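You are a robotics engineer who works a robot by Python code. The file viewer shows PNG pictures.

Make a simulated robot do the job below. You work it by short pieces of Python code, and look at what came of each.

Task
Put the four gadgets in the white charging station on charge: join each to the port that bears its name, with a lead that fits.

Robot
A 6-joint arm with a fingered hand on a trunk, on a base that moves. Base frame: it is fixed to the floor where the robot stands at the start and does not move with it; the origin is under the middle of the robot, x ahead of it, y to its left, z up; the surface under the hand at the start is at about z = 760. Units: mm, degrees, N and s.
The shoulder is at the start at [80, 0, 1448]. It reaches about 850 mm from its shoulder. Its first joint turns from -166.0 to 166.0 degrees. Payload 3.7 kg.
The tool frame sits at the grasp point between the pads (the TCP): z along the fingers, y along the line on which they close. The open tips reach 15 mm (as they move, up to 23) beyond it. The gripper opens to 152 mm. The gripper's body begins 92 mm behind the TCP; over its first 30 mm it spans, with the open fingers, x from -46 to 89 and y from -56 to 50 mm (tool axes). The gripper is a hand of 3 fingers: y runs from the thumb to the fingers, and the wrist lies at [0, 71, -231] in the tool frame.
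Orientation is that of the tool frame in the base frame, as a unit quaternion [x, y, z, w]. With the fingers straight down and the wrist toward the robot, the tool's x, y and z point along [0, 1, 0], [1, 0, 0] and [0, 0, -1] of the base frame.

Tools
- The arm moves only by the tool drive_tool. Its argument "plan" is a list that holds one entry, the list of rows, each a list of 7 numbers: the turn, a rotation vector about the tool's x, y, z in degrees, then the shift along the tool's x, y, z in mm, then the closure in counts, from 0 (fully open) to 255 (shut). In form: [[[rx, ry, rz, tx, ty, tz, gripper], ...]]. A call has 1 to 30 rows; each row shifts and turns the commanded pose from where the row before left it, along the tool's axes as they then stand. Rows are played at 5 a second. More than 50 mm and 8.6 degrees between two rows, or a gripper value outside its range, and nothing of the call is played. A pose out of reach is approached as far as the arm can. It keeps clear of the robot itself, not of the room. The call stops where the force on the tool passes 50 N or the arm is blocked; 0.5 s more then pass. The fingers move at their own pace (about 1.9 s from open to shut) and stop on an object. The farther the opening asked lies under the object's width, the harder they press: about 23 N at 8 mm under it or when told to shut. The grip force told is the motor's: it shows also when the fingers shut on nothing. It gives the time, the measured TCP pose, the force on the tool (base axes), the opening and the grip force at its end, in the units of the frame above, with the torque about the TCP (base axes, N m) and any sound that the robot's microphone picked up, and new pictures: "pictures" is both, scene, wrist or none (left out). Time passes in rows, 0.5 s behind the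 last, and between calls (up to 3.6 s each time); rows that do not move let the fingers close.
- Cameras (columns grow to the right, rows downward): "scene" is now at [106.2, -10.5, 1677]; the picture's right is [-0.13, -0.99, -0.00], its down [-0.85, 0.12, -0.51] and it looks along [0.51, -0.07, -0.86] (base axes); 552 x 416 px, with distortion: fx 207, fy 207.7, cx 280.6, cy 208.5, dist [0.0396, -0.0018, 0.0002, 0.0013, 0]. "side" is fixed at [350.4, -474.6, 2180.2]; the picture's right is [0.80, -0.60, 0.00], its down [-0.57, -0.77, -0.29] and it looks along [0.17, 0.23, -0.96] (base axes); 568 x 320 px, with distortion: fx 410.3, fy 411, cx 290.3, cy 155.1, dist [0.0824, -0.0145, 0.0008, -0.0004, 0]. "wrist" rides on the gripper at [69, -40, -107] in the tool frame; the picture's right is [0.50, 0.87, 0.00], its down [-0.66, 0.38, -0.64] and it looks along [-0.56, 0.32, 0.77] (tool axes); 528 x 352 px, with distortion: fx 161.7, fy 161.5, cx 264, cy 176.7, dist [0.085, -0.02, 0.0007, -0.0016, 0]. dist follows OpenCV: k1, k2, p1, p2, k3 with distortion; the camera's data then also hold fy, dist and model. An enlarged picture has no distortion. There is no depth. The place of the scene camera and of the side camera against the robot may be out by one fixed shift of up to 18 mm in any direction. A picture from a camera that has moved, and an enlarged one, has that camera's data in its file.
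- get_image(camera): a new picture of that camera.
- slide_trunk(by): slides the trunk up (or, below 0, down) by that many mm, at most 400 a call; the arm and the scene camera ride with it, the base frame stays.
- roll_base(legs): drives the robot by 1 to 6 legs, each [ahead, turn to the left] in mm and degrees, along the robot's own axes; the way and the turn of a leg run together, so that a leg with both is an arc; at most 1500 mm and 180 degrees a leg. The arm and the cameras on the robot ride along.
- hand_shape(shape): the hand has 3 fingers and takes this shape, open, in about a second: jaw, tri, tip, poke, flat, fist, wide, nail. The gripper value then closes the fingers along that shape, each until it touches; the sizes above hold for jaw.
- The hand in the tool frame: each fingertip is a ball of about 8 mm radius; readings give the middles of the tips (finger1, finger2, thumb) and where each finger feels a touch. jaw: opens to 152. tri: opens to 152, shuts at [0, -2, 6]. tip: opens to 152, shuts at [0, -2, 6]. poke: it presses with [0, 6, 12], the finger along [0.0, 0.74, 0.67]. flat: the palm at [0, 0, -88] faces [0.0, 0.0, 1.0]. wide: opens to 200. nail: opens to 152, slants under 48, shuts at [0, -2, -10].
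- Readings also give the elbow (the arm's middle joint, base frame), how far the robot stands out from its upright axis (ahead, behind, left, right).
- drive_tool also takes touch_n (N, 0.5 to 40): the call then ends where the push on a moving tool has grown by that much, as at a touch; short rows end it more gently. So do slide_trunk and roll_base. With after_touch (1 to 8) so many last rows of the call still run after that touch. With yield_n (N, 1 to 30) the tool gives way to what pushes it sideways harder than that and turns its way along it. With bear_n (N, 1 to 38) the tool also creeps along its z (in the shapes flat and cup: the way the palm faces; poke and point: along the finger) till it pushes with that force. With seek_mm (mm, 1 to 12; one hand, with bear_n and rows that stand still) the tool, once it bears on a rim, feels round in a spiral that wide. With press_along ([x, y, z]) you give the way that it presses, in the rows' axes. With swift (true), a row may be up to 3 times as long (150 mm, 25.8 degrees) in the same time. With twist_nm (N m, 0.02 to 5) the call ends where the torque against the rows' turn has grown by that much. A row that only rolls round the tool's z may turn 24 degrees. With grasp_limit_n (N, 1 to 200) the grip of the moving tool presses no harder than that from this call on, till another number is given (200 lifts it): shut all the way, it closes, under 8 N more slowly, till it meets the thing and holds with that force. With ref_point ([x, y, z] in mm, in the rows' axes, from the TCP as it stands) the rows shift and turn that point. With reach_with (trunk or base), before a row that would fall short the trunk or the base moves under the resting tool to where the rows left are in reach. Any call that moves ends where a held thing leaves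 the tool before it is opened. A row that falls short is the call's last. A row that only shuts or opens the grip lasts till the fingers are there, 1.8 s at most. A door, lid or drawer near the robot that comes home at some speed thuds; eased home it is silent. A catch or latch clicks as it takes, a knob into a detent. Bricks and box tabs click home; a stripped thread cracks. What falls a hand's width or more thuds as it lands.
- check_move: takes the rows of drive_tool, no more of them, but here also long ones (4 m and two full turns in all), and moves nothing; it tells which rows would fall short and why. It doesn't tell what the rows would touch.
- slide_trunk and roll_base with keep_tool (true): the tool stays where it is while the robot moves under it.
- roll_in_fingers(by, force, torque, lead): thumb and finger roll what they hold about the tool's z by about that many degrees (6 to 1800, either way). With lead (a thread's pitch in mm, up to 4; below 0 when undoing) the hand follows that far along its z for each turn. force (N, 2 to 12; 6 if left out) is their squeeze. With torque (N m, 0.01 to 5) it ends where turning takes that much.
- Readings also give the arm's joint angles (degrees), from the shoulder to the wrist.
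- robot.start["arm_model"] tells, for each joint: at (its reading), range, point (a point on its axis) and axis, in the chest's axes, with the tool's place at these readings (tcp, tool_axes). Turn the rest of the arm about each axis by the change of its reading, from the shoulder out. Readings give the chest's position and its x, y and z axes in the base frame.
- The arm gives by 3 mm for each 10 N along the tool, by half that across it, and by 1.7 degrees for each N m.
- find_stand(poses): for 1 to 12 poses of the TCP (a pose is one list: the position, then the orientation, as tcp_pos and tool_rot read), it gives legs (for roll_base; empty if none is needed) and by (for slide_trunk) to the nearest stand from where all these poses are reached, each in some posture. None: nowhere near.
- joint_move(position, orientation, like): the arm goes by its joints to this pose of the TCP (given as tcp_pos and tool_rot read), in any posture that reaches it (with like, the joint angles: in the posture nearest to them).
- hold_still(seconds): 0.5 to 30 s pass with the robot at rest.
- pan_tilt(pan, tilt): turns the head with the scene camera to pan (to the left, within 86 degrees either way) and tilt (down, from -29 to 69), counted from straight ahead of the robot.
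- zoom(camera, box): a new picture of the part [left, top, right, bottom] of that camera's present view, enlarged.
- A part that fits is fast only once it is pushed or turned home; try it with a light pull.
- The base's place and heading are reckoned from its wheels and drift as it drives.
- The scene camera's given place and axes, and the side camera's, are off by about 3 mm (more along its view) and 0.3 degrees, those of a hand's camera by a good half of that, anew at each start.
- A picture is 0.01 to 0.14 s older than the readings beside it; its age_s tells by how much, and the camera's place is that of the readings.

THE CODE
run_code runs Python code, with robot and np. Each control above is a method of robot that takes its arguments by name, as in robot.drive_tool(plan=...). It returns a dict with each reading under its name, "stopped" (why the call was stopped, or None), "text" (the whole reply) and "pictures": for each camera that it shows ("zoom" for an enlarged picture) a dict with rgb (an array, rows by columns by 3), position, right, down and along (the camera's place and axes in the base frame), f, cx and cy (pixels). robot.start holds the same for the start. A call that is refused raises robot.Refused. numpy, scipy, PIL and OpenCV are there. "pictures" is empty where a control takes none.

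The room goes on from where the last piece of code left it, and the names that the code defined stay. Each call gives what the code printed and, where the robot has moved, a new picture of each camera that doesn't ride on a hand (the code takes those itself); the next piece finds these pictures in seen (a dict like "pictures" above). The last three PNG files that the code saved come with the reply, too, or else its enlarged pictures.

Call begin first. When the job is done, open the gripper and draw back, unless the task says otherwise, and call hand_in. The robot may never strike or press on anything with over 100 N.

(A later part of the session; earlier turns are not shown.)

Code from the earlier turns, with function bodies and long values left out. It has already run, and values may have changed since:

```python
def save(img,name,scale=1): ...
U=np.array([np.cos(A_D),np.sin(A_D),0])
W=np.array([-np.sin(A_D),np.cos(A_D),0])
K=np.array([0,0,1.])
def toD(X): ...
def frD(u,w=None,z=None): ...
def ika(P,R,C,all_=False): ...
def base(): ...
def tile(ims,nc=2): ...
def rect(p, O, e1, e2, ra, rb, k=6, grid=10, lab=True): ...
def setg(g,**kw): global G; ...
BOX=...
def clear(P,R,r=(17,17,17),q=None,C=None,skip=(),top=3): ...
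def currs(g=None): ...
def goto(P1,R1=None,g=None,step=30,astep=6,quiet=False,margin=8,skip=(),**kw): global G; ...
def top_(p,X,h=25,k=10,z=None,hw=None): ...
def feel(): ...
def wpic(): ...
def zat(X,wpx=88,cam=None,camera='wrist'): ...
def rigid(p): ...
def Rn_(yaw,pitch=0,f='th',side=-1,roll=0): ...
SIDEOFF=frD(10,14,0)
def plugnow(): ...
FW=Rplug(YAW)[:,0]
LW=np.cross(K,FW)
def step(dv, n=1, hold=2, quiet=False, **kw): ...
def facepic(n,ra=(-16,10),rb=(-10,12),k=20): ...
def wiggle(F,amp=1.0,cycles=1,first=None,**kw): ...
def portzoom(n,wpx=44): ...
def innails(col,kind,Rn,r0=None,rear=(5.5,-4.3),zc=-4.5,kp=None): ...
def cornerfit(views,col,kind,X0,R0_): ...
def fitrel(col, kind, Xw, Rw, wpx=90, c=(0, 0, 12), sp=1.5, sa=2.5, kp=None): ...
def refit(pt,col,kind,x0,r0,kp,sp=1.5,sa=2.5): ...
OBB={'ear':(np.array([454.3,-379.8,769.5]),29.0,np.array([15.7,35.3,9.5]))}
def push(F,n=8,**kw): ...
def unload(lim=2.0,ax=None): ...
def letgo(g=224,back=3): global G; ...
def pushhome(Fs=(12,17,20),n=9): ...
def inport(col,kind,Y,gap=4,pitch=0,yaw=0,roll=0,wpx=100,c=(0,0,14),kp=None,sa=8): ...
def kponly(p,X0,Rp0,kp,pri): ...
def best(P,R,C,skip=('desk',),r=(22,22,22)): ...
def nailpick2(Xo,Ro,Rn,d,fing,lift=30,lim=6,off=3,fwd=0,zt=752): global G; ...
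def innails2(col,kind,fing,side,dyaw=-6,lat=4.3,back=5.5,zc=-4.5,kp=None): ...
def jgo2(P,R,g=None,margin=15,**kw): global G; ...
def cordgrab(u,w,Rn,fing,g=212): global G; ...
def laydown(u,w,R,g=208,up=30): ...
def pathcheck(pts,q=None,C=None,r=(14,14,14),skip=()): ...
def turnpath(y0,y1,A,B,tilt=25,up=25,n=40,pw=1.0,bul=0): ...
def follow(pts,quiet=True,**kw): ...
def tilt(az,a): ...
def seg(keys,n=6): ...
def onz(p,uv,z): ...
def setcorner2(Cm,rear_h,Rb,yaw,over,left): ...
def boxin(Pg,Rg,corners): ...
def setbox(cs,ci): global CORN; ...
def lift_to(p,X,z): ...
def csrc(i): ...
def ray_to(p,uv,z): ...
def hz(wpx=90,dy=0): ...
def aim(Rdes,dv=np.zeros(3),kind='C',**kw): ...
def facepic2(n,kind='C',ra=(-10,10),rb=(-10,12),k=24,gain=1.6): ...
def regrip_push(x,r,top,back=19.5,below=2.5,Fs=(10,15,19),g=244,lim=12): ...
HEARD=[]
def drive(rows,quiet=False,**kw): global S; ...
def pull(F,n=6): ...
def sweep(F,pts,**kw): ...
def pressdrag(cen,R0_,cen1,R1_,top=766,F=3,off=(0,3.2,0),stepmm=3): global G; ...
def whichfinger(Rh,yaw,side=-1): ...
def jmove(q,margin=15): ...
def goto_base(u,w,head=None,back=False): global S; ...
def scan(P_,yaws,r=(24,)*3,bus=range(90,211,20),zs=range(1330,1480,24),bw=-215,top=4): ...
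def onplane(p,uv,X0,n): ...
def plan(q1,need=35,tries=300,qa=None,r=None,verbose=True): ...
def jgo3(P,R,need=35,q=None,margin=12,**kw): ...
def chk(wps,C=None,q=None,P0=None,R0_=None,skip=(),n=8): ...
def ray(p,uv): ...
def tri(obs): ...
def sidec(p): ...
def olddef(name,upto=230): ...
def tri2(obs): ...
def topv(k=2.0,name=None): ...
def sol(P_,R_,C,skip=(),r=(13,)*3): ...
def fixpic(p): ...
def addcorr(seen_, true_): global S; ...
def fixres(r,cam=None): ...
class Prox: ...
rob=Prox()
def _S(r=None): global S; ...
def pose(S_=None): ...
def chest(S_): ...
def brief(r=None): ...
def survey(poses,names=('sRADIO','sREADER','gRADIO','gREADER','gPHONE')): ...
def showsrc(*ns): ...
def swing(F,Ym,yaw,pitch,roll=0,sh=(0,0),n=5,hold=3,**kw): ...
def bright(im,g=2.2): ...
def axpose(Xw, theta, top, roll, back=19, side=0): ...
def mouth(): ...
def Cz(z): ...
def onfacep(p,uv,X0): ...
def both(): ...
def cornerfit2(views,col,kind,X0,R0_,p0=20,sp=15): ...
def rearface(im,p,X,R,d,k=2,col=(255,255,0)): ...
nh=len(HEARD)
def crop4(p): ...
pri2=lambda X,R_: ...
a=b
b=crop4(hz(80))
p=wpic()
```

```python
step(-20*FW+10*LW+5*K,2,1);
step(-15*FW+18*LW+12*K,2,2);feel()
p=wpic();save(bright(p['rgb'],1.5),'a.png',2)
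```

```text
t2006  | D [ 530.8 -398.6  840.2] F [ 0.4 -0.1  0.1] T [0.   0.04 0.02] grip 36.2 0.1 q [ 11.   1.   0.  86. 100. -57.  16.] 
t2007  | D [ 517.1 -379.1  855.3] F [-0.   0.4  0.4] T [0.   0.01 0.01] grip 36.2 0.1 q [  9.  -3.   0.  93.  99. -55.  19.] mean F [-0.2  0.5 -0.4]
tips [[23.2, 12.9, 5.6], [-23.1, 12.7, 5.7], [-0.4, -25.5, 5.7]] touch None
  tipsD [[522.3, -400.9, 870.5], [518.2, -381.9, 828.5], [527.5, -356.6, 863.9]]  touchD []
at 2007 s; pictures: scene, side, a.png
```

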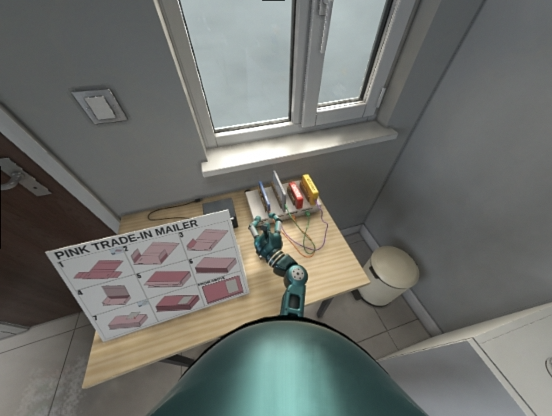

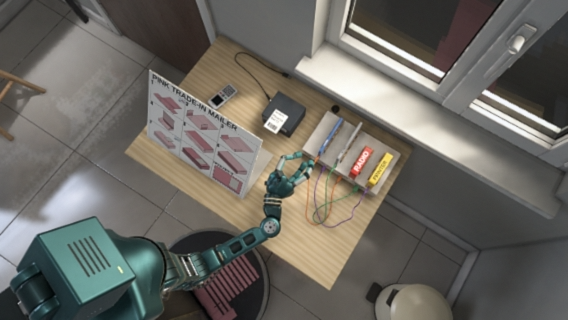

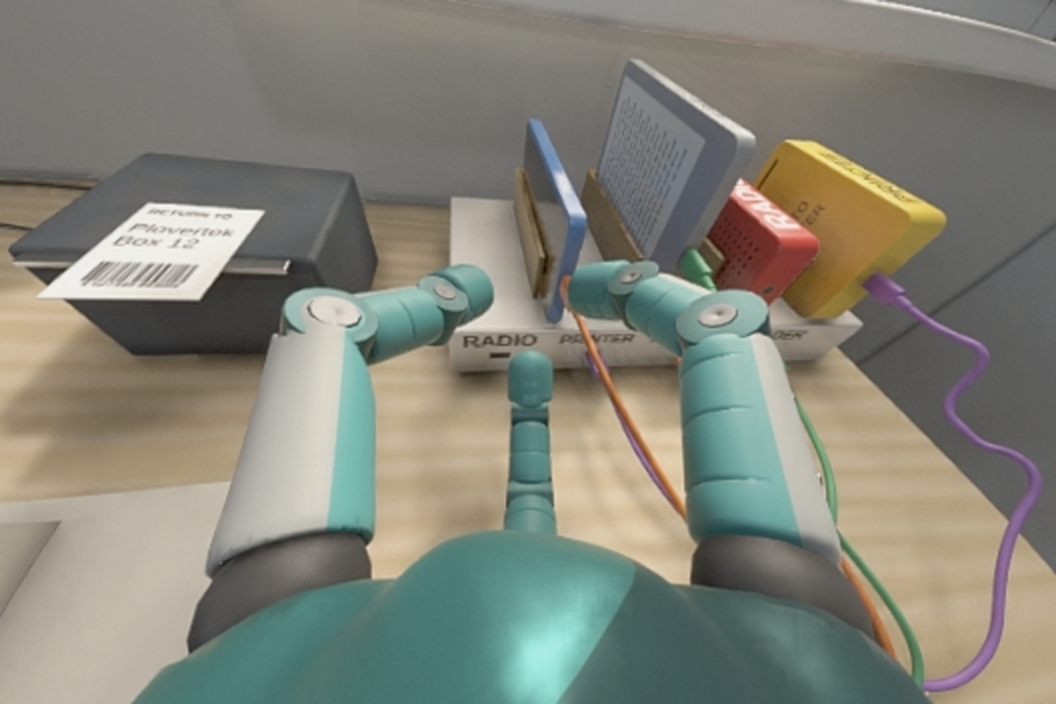

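```python
step(40*K,2,0);step(60*K-15*LW,3,2)
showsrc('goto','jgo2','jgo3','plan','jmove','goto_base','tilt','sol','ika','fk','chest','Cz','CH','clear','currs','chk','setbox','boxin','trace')
print(BOX,OBB)
```

```text
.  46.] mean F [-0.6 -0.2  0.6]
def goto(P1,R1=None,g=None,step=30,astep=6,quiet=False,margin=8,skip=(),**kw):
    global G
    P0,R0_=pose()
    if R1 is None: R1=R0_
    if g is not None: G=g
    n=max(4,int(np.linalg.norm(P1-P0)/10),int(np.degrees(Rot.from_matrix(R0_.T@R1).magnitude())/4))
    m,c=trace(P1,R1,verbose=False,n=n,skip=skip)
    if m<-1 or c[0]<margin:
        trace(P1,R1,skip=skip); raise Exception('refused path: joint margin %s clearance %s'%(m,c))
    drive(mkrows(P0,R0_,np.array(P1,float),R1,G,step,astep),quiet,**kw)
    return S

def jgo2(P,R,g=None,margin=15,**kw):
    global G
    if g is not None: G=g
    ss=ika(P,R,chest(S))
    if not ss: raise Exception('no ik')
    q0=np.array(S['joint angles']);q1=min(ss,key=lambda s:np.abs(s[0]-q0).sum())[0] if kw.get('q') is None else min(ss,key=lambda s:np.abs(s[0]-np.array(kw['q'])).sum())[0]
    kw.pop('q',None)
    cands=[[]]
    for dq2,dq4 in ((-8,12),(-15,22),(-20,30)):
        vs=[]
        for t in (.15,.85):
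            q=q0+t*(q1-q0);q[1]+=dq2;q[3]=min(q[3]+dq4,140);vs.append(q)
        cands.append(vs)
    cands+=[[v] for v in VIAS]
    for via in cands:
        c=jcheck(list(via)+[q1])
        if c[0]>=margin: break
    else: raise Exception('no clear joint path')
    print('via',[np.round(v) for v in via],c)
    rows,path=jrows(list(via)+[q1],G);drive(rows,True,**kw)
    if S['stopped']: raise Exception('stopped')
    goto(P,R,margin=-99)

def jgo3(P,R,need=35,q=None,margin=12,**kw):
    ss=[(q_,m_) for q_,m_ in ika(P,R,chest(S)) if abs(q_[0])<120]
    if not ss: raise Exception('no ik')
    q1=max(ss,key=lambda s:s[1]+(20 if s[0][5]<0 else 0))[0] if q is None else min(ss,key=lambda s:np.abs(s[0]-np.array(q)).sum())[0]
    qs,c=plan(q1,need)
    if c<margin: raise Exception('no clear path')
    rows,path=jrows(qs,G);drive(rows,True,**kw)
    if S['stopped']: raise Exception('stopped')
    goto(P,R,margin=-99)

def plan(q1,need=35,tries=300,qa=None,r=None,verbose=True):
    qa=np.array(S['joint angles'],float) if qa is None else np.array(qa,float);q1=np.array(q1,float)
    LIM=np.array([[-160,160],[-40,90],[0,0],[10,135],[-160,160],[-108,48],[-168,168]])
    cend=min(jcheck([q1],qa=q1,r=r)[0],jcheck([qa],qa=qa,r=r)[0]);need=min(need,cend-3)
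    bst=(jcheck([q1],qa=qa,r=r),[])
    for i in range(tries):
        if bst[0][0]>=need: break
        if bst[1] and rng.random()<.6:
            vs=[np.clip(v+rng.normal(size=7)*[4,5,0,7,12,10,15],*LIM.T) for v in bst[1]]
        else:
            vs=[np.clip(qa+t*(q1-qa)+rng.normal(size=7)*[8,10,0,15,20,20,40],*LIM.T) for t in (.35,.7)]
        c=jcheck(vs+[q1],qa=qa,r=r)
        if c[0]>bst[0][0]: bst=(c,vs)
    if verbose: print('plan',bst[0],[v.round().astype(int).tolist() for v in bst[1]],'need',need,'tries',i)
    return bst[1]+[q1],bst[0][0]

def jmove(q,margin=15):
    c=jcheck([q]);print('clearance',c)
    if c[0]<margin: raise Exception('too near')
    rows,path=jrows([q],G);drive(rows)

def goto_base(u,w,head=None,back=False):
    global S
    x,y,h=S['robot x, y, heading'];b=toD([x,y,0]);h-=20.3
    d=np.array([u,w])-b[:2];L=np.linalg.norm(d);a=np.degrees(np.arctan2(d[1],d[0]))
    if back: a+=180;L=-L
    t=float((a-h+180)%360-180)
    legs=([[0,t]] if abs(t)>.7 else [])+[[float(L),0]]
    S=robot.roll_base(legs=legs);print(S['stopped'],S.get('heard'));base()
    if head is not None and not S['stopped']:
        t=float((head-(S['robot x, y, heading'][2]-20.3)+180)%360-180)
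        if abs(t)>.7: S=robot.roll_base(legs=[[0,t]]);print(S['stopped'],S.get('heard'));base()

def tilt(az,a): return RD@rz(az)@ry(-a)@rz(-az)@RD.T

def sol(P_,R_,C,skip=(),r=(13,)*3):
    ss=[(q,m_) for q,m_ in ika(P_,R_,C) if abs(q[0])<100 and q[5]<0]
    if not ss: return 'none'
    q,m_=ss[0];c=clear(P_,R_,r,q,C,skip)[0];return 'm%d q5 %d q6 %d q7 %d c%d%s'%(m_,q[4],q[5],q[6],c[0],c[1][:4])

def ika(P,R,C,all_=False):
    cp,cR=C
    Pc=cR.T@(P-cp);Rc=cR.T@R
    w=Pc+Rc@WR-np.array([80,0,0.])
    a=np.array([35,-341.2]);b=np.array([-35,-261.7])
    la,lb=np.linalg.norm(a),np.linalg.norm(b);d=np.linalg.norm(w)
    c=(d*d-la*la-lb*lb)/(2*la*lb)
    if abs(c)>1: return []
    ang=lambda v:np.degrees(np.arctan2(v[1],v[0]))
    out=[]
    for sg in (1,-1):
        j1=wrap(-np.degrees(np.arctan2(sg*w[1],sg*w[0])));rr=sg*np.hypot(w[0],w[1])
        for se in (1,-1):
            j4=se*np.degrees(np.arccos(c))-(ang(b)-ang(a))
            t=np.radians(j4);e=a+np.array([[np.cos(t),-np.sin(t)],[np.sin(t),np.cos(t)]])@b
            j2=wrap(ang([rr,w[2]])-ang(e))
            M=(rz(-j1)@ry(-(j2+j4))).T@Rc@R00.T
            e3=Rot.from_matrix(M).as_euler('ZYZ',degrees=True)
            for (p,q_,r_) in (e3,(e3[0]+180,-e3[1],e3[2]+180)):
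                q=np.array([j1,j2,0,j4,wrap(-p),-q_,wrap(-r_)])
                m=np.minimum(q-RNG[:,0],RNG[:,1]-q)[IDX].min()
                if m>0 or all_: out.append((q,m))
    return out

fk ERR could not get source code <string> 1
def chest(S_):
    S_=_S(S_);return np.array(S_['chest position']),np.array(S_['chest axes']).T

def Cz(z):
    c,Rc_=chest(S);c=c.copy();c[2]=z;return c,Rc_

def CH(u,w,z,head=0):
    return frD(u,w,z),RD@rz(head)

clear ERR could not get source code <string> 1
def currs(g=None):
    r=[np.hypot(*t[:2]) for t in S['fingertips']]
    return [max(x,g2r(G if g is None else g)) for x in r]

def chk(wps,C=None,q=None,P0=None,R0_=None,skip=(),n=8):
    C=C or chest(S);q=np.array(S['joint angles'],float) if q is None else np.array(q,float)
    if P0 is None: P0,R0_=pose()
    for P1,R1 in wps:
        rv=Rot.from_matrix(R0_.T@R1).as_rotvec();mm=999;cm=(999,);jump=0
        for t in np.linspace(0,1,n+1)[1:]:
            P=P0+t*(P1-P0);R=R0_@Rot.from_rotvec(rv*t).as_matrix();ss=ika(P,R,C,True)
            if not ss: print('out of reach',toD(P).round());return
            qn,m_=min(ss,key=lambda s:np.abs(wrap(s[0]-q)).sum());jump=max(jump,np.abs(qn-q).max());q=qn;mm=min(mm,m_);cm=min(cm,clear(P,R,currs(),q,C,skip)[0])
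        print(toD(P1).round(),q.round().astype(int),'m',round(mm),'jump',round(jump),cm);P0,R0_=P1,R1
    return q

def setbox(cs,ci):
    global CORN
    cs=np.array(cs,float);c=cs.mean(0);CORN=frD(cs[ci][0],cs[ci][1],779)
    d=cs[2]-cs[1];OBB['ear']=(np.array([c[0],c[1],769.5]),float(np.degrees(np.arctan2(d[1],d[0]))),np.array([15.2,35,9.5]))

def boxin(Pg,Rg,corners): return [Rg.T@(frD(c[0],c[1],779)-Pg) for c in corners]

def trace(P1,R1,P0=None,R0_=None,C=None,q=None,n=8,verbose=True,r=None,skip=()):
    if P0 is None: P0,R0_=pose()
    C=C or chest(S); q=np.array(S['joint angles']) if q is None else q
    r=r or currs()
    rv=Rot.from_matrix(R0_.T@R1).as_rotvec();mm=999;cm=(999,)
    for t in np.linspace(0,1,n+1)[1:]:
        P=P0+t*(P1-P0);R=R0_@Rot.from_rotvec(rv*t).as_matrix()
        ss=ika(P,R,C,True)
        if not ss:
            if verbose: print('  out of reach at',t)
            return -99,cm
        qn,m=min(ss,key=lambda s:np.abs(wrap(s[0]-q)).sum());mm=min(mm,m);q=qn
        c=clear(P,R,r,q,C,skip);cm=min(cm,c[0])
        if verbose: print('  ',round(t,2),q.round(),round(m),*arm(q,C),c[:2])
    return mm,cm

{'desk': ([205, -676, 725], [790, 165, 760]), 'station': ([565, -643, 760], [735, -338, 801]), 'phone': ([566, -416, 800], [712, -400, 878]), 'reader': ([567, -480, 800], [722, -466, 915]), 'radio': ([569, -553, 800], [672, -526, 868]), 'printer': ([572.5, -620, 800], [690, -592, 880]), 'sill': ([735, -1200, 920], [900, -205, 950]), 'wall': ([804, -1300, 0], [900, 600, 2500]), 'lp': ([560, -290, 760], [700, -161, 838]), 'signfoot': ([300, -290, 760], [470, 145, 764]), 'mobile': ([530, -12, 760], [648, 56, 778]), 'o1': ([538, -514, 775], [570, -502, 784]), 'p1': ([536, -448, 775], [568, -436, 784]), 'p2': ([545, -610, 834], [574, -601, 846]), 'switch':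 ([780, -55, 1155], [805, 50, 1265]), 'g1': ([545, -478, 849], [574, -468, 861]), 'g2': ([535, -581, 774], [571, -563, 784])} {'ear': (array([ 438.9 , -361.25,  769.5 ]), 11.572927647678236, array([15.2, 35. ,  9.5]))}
at 2009 s; pictures: scene, side
```

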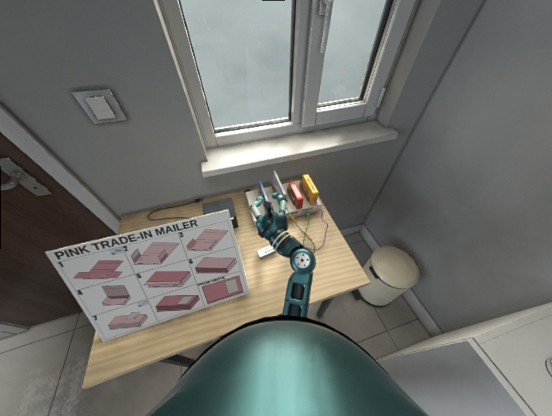

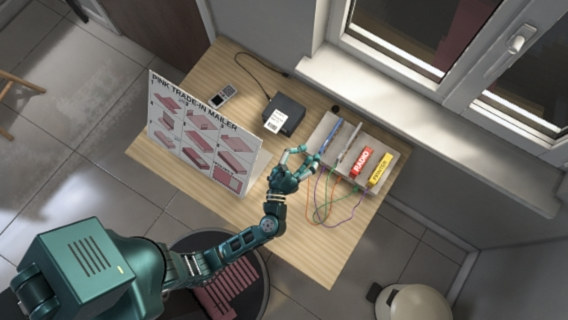

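```python
BOX['o2']=([543,-415,833],[572,-402,846])
brief()
a=sidec(zat(frD(700,-40,762),130,camera='side'))
save(bright(a['rgb'],1.3),'a.png',2)
save(rect(a,frD(0,0,762),-W,U,(-170,220),(560,820),3,20),'b.png')
save(topv(2.0),'c.png')
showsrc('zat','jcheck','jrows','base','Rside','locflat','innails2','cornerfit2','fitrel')
```

```text
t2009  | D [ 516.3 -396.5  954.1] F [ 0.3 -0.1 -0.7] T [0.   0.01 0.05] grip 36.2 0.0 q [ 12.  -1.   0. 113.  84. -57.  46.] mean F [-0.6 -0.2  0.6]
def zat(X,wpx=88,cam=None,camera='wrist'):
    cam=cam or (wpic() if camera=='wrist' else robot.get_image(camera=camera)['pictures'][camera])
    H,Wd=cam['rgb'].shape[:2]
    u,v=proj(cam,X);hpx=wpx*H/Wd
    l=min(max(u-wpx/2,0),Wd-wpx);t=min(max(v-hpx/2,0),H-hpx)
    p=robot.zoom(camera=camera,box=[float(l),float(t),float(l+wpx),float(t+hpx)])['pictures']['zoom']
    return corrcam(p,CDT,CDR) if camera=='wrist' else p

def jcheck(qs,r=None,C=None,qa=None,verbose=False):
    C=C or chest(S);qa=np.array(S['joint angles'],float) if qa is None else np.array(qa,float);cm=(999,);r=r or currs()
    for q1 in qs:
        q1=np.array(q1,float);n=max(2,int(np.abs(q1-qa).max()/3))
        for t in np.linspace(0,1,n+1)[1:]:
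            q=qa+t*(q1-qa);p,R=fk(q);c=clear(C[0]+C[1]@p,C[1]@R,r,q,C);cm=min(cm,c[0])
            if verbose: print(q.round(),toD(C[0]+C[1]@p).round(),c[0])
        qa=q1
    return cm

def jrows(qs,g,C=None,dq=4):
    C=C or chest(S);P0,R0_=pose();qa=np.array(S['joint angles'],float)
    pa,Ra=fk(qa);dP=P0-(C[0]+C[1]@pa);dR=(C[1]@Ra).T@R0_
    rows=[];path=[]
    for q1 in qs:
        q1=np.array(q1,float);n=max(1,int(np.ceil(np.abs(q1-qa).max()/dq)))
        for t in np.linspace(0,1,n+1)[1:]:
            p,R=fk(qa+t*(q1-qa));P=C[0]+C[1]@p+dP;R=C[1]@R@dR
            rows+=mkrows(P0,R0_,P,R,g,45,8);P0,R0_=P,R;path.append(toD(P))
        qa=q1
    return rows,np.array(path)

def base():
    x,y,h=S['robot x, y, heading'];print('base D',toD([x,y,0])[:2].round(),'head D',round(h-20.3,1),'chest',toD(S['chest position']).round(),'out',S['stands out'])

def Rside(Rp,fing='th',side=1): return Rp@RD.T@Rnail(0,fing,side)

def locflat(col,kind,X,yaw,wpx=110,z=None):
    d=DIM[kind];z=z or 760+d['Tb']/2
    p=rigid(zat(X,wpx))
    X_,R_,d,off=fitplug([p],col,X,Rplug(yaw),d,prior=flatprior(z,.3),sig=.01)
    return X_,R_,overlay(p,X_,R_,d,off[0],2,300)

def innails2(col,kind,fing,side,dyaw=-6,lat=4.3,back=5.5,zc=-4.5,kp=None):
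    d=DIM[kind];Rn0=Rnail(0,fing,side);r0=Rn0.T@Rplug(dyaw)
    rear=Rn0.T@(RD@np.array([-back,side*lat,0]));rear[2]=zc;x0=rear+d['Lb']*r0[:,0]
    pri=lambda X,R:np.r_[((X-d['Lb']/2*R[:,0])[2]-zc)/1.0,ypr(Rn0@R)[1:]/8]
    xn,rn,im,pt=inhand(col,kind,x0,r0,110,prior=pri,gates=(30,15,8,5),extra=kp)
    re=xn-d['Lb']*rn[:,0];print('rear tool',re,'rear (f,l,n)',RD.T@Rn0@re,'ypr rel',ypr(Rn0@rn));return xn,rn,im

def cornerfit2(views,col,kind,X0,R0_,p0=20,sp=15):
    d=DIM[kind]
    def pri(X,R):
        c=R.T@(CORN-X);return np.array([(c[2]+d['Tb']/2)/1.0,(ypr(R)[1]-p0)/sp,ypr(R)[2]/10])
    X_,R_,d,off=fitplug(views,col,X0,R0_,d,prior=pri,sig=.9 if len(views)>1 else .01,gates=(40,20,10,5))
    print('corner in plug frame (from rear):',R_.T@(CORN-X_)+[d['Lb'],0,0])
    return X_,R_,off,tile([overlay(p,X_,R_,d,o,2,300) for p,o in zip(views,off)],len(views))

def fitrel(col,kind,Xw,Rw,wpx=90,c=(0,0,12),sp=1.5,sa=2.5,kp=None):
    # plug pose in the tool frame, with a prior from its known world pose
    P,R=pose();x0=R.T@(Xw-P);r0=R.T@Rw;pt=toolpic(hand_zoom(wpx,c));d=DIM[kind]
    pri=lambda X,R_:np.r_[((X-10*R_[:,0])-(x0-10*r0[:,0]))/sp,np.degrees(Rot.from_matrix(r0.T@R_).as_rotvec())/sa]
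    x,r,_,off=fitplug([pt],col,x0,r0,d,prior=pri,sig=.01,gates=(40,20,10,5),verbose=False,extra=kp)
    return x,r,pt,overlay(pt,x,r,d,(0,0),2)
at 2009 s; pictures: a.png, b.png, c.png
```

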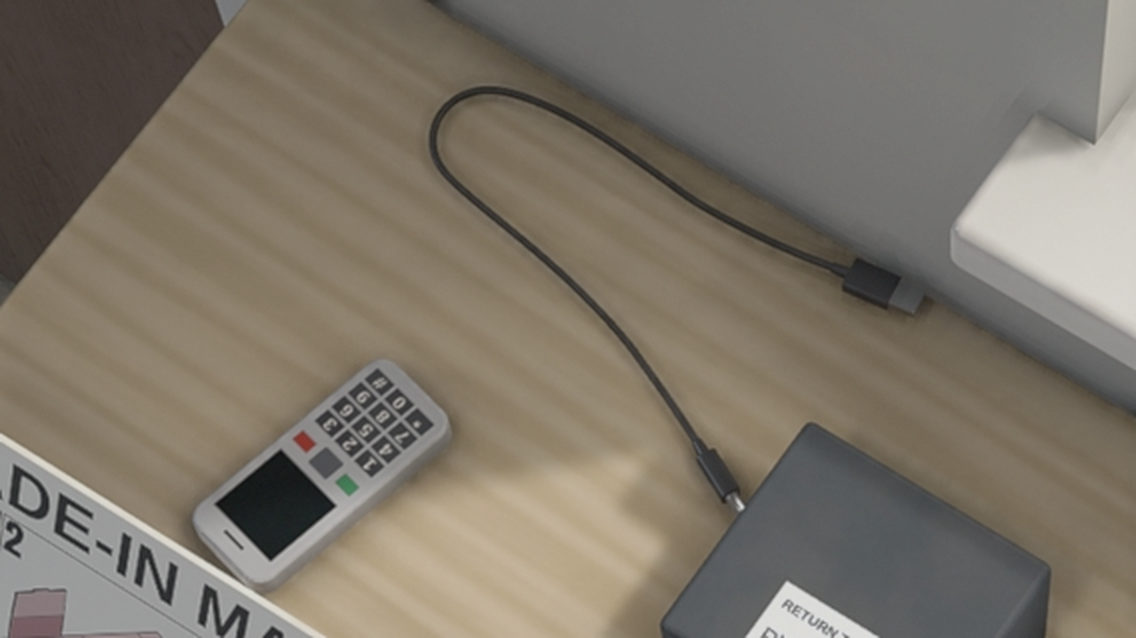

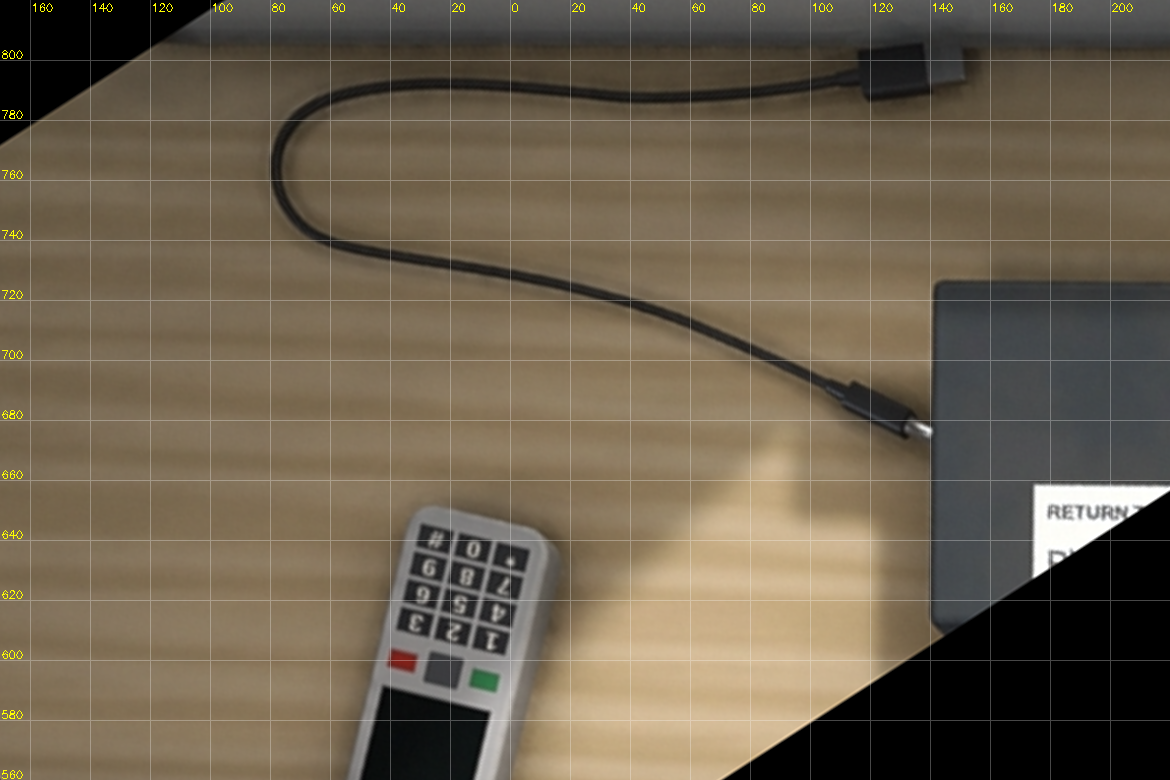

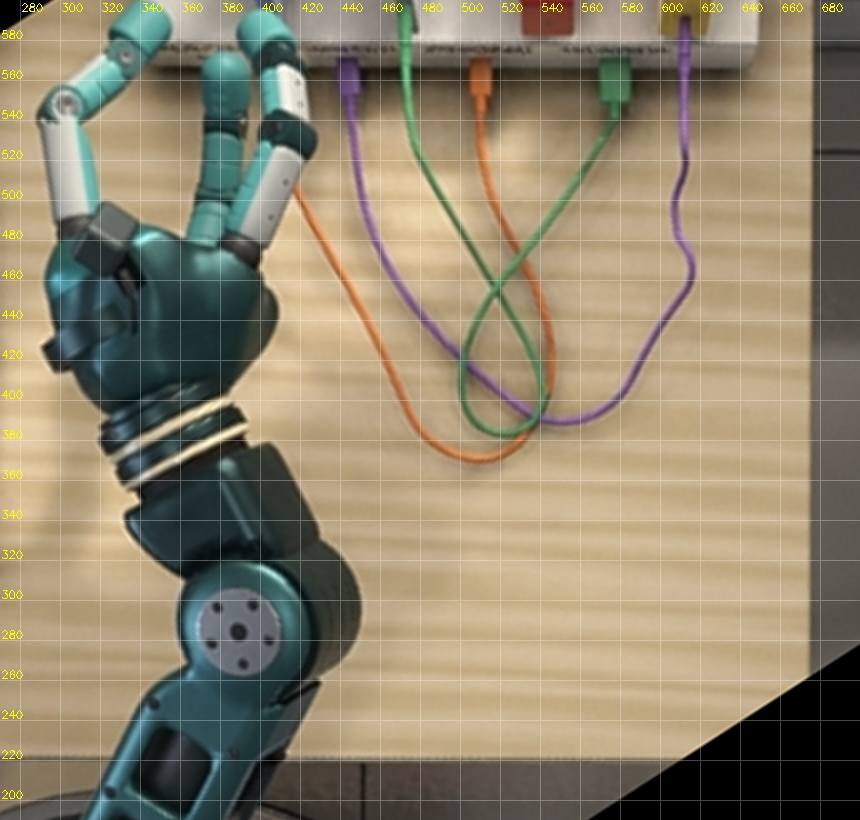

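```python
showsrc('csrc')
hits=[]
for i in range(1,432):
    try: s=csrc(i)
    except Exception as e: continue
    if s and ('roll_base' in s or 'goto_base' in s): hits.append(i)
print(hits)
```

```text
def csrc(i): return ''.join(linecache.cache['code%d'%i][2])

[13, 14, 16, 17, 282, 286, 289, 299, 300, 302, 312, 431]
at 2009 s; pictures: none, as the robot has not moved
```

```python
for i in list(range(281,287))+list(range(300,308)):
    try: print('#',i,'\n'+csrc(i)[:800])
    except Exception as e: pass
base()
```

```text
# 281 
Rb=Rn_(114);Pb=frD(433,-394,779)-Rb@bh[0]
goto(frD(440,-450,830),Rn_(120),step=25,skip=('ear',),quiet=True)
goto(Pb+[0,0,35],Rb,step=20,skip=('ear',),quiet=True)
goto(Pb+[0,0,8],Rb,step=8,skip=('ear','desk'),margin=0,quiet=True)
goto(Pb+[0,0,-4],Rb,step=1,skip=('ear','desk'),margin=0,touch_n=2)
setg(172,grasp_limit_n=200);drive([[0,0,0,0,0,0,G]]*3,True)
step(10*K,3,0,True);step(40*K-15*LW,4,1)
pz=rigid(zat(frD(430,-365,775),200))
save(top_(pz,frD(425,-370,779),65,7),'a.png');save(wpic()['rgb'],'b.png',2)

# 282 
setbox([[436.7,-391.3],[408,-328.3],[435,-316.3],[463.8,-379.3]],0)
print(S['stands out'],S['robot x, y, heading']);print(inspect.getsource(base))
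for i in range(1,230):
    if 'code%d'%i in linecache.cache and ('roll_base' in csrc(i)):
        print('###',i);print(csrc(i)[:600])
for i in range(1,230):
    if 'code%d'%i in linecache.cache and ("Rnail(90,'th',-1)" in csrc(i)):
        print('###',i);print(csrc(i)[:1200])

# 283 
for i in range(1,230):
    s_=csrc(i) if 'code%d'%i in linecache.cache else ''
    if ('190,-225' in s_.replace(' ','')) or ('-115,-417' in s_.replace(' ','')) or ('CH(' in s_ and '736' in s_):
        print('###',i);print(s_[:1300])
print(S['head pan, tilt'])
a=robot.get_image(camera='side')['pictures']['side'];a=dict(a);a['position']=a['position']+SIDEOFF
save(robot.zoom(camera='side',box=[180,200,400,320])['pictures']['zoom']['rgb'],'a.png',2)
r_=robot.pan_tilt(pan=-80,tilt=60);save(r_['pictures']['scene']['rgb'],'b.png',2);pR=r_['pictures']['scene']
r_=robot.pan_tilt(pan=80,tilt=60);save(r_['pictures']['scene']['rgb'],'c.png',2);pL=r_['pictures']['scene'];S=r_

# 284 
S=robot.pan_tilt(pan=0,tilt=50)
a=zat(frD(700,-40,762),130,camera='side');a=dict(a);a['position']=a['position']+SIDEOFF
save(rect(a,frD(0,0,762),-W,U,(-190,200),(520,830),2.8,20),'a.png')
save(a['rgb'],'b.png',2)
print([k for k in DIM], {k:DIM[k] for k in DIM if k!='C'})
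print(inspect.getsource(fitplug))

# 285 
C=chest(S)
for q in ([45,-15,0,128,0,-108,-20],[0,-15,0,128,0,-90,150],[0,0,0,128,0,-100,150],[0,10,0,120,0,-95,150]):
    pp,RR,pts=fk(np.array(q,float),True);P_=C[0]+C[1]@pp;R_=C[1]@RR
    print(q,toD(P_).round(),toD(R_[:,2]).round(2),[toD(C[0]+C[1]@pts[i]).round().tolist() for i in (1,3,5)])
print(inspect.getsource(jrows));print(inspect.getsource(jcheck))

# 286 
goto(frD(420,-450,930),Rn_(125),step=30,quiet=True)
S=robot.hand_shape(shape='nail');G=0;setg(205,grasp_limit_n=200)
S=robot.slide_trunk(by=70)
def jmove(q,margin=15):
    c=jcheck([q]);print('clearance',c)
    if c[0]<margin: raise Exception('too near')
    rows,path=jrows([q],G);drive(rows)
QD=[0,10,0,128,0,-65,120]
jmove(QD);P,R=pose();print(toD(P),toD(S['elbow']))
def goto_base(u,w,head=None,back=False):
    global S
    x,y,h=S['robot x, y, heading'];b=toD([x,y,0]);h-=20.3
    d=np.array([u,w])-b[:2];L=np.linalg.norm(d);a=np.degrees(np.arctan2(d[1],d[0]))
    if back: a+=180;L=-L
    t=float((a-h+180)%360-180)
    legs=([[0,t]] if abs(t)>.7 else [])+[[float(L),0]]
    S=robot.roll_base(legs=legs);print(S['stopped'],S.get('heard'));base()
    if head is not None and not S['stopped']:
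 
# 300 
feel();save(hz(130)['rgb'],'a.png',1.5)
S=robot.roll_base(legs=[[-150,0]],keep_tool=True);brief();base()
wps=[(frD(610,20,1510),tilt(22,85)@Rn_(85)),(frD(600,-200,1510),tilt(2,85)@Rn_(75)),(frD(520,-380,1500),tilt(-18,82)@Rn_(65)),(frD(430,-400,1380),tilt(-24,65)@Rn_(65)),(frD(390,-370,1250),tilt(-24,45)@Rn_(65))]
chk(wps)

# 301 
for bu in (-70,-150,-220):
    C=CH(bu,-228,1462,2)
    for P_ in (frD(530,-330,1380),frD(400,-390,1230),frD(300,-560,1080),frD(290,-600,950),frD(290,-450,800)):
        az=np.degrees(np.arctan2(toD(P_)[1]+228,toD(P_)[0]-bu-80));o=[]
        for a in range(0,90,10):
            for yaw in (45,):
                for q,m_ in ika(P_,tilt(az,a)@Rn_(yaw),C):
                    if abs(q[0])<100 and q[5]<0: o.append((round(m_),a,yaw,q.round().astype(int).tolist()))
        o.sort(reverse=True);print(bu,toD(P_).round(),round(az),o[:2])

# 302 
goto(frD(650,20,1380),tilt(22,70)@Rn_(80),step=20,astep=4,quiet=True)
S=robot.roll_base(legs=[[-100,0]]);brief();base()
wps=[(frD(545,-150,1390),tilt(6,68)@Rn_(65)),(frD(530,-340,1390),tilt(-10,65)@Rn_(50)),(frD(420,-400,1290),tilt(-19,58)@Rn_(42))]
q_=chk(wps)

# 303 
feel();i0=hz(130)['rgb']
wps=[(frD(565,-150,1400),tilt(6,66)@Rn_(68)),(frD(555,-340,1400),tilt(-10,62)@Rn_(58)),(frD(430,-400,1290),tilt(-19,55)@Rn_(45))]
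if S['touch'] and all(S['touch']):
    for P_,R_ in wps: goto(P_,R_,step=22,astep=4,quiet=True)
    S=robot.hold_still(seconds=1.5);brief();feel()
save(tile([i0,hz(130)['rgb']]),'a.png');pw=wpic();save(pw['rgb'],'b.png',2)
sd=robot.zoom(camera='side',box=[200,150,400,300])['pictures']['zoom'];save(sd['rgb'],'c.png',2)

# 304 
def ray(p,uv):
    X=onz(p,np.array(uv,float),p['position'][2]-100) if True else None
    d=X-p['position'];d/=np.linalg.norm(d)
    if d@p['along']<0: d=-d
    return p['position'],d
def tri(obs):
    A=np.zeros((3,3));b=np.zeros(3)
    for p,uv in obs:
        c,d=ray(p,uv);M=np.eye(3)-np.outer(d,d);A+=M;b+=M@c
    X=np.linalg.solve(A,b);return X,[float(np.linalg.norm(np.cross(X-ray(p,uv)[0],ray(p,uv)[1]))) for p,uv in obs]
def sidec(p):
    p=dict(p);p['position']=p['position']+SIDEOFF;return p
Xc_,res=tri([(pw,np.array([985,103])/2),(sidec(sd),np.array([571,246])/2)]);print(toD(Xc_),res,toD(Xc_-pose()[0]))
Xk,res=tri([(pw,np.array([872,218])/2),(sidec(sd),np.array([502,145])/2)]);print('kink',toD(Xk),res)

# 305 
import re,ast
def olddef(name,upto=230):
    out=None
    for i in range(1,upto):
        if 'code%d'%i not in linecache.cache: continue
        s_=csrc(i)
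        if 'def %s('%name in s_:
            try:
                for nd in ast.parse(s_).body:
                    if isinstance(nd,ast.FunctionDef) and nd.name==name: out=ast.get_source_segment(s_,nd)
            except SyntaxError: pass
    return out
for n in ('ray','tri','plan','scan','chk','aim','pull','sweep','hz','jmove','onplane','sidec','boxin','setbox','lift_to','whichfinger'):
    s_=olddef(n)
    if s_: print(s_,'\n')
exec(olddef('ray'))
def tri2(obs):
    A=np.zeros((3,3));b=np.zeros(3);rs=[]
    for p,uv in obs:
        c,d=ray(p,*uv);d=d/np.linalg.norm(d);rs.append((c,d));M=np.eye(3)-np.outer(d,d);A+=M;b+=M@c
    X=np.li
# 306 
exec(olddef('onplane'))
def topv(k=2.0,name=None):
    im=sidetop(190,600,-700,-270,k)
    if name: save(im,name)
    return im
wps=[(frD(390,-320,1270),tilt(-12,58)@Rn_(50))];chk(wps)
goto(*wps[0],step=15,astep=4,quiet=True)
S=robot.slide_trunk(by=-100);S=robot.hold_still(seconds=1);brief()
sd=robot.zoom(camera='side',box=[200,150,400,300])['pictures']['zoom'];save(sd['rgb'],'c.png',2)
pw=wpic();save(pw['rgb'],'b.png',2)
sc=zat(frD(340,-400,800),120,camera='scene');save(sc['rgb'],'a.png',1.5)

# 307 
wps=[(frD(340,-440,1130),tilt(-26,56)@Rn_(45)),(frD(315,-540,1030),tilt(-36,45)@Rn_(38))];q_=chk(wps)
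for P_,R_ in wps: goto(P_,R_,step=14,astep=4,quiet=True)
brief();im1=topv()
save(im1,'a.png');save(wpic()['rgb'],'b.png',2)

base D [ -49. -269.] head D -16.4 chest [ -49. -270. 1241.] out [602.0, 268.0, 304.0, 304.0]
at 2009 s; pictures: none, as the robot has not moved
```

```python
SHAPE='nail'
bar=frD(684,-119,757)
print('bar');oB=scan(bar,(65,125),r=(22,)*3,bus=range(130,211,20),zs=range(1354,1470,16),bw=-222,top=10)
for yaw in (125,185,5):
    print(yaw,[x for x in scan(bar,(yaw,),r=(22,)*3,bus=range(150,211,20),zs=range(1330,1470,20),bw=-222,top=0)[:2]])
SHAPE=None
```

```text
bar
(-5.9, 65, 130, 1402, 32, (-5.9, 'lp', 'f1'), [-16, 31, 0, 34, -41, -42, -112])
(-5.9, 65, 150, 1418, 34, (-5.9, 'lp', 'f1'), [-16, 28, 0, 36, -42, -41, -110])
(-5.9, 65, 150, 1434, 14, (-5.9, 'lp', 'f1'), [-16, 36, 0, 16, -55, -33, -94])
(-5.9, 65, 170, 1434, 35, (-5.9, 'lp', 'f1'), [-17, 25, 0, 37, -44, -40, -107])
(-5.9, 65, 170, 1450, 17, (-5.9, 'lp', 'f1'), [-17, 32, 0, 19, -56, -33, -92])
(-5.9, 65, 190, 1434, 45, (-5.9, 'lp', 'f1'), [-18, 20, 0, 47, -41, -44, -110])
(-5.9, 65, 190, 1450, 35, (-5.9, 'lp', 'f1'), [-18, 23, 0, 37, -46, -39, -103])
(-5.9, 65, 190, 1466, 14, (-5.9, 'lp', 'f1'), [-18, 31, 0, 16, -61, -32, -85])
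(-5.9, 65, 210, 1450, 44, (-5.9, 'lp', 'f1'), [-20, 17, 0, 46, -44, -43, -106])
(-5.9, 65, 210, 1466, 34, (-5.9, 'lp', 'f1'), [-20, 21, 0, 36, -49, -38, -98])
125 [(-22.6, 125, 150, 1410, 37, (-22.6, 'lp', 'f1'), [-7, 23, 0, 47, 29, -37, 135]), (-22.6, 125, 150, 1430, 33, (-22.6, 'lp', 'f1'), [-7, 27, 0, 35, 35, -30, 127])]
185 [(-5.9, 185, 150, 1370, 30, (-5.9, 'lp', 'f2'), [-2, 36, 0, 32, 42, -75, 75]), (-5.9, 185, 170, 1390, 32, (-5.9, 'lp', 'f2'), [-2, 33, 0, 34, 42, -73, 74])]
5 [(-22.6, 5, 150, 1330, 24, (-22.6, 'lp', 'th'), [-19, 36, 0, 42, -38, -91, -70]), (-22.6, 5, 150, 1350, 28, (-22.6, 'lp', 'th'), [-19, 40, 0, 30, -38, -84, -65])]
at 2009 s; pictures: none, as the robot has not moved
```

```python
S=rob.slide_trunk(by=130);brief()
goto(frD(470,-450,1085),pose()[1],step=30,quiet=True)
S=rob.hand_shape(shape='nail');G=0;setg(205,grasp_limit_n=200)
S=rob.slide_trunk(by=1465-S['chest position'][2]);base()
QD=[0,10,0,128,0,-65,120]
jmove(QD);P,R=pose();print(toD(P),toD(S['elbow']))
```

```text
t2011  | D [ 516.3 -396.  1082.3] F [-0.6 -0.5 -0.5] T [ 0.    0.01 -0.01] grip 36.2 0.0 q [ 12.  -1.   0. 113.  84. -57.  45.] 
base D [ -49. -269.] head D -16.4 chest [ -49. -270. 1466.] out [556.0, 268.0, 304.0, 304.0]
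clearance (164.5, 'sign', 'th')
t2023  | D [ 473.7 -513.8 1199.3] F [-0.7  0.4 -0.7] T [ 0.07 -0.01  0.  ] grip 29.2 0.0 q [  0.  10.   0. 128.  -0. -65. 120.] 
[ 473.7  -513.83 1199.3 ] [ 114.94 -319.82 1136.6 ]
at 2023 s; pictures: scene, side
```

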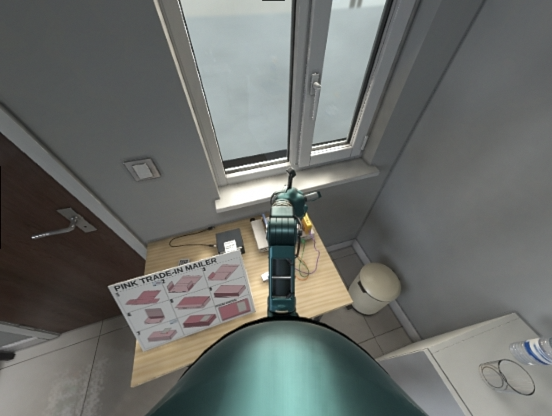

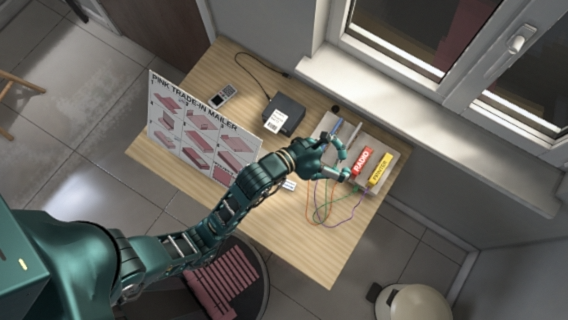

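```python
goto_base(25,-226,1.5)
jmove([-45,10,0,128,0,-65,120]);P,R=pose();print(toD(P),S['stands out'])
```

```text
None None
base D [  24. -231.] head D 28.6 chest [  30. -226. 1466.] out [613.0, 268.0, 304.0, 304.0]
None None
base D [  26. -229.] head D 2.5 chest [  26. -229. 1466.] out [608.0, 268.0, 304.0, 304.0]
clearance (124.6, 'sign', 'f2')
t2032  | D [ 502.    79.8 1197.3] F [-0.4 -0.  -1. ] T [ 0.01 -0.   -0.03] grip 29.2 0.1 q [-45.  10.   0. 128.   0. -65. 120.] 
[ 502.02   79.85 1197.3 ] [510.0, 268.0, 367.0, 304.0]
at 2032 s; pictures: scene, side
```

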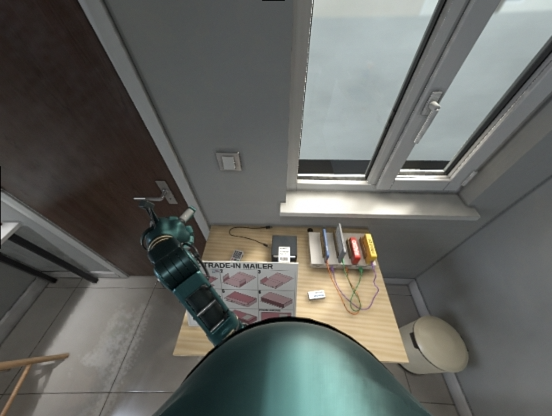

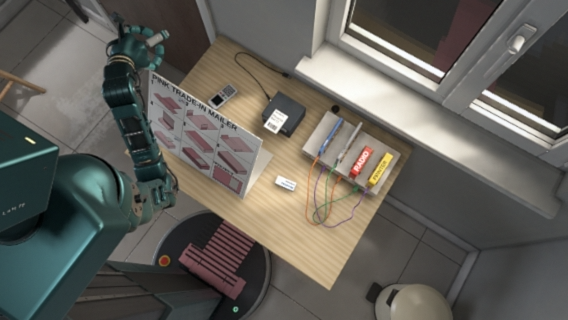

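```python
S=rob.roll_base(legs=[[148,0]]);print(S['stopped'],S.get('heard'));base()
Pt=frD(690,-75,870);Rt=Rn_(65)
print([(q.round().astype(int).tolist(),round(m_),clear(Pt,Rt,currs(),q,chest(S))[:2]) for q,m_ in ika(Pt,Rt,chest(S))])
```

```text
None None
base D [ 175. -224.] head D 2.5 chest [ 173. -223. 1466.] out [507.0, 268.0, 367.0, 304.0]
[([-23, 21, 0, 64, -34, -61, -119], 53, [(44.5, 'wall', 'th'), (49.0, 'sill', 'cam')])]
at 2033 s; pictures: scene, side
```

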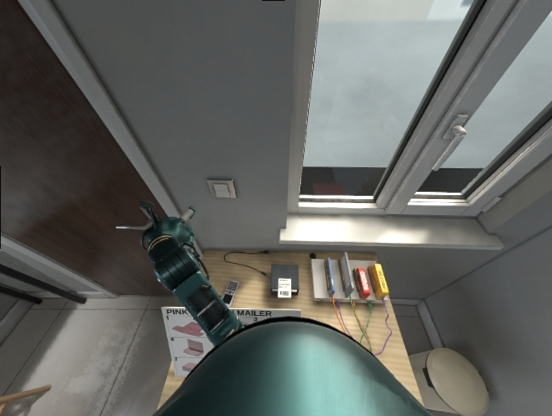

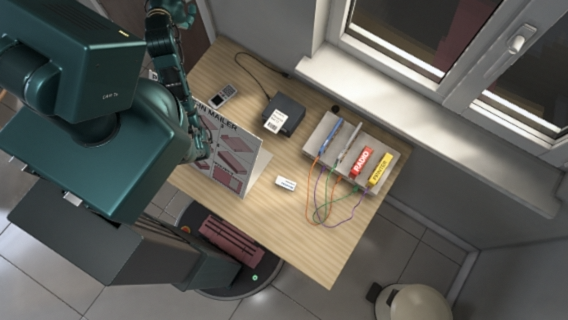

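```python
sc=zat(frD(720,-60,762),110,camera='scene')
sd=sidec(zat(frD(700,-40,762),130,camera='side'))
save(tile([rect(sc,frD(0,0,763),-W,U,(-110,200),(600,820),3,20),rect(sd,frD(0,0,763),-W,U,(-110,200),(600,820),3,20)],1),'a.png')
```

```text
at 2033 s; pictures: a.png
```

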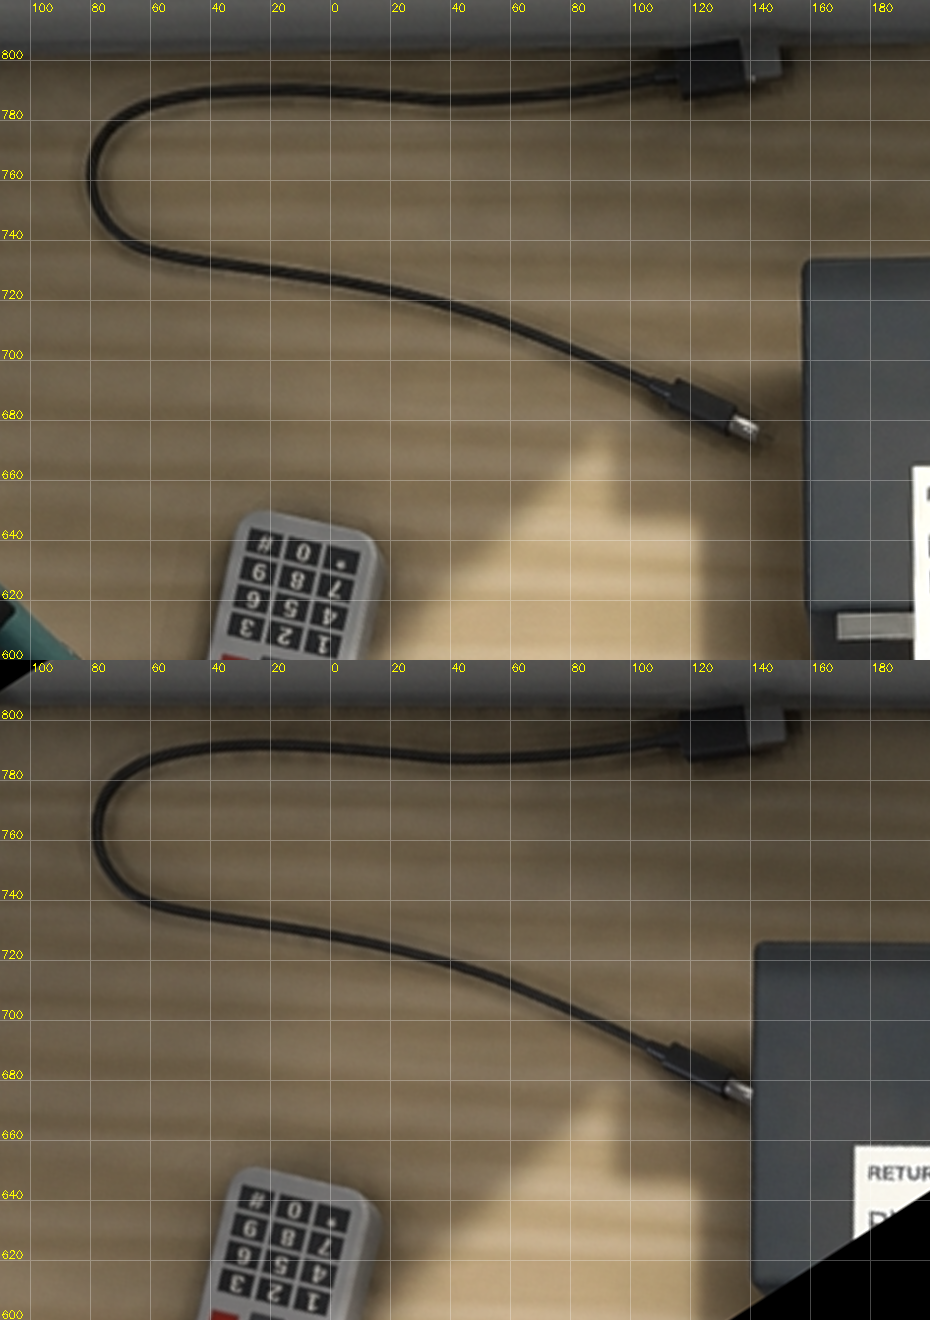

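```python
print(SIDEOFF,toD(SIDEOFF))
jgo3(Pt,Rt,need=40,touch_n=8)
pw=wpic();save(bright(pw['rgb'],1.4),'a.png',2)
pb=rigid(zat(frD(683,-121,764),70));save(np.clip(top_(pb,frD(683,-125,764.5),35,12,z=764.5,hw=45)*1.6,0,255),'b.png')
```

```text
[ 4.52 16.6   0.  ] [10. 14.  0.]
plan (42.2, 'sign', 'arm') [[-34, -7, 0, 116, -15, -19, 0], [-31, 12, 0, 79, -12, -61, -9]] need 40 tries 31
t2064  | D [689.9 -74.8 869.2] F [-0.2  0.2  0. ] T [ 0.02 -0.02 -0.03] grip 29.2 0.0 q [ -23.   20.    0.   65.  -34.  -62. -119.]
at 2064 s; pictures: scene, side, a.png, b.png
```

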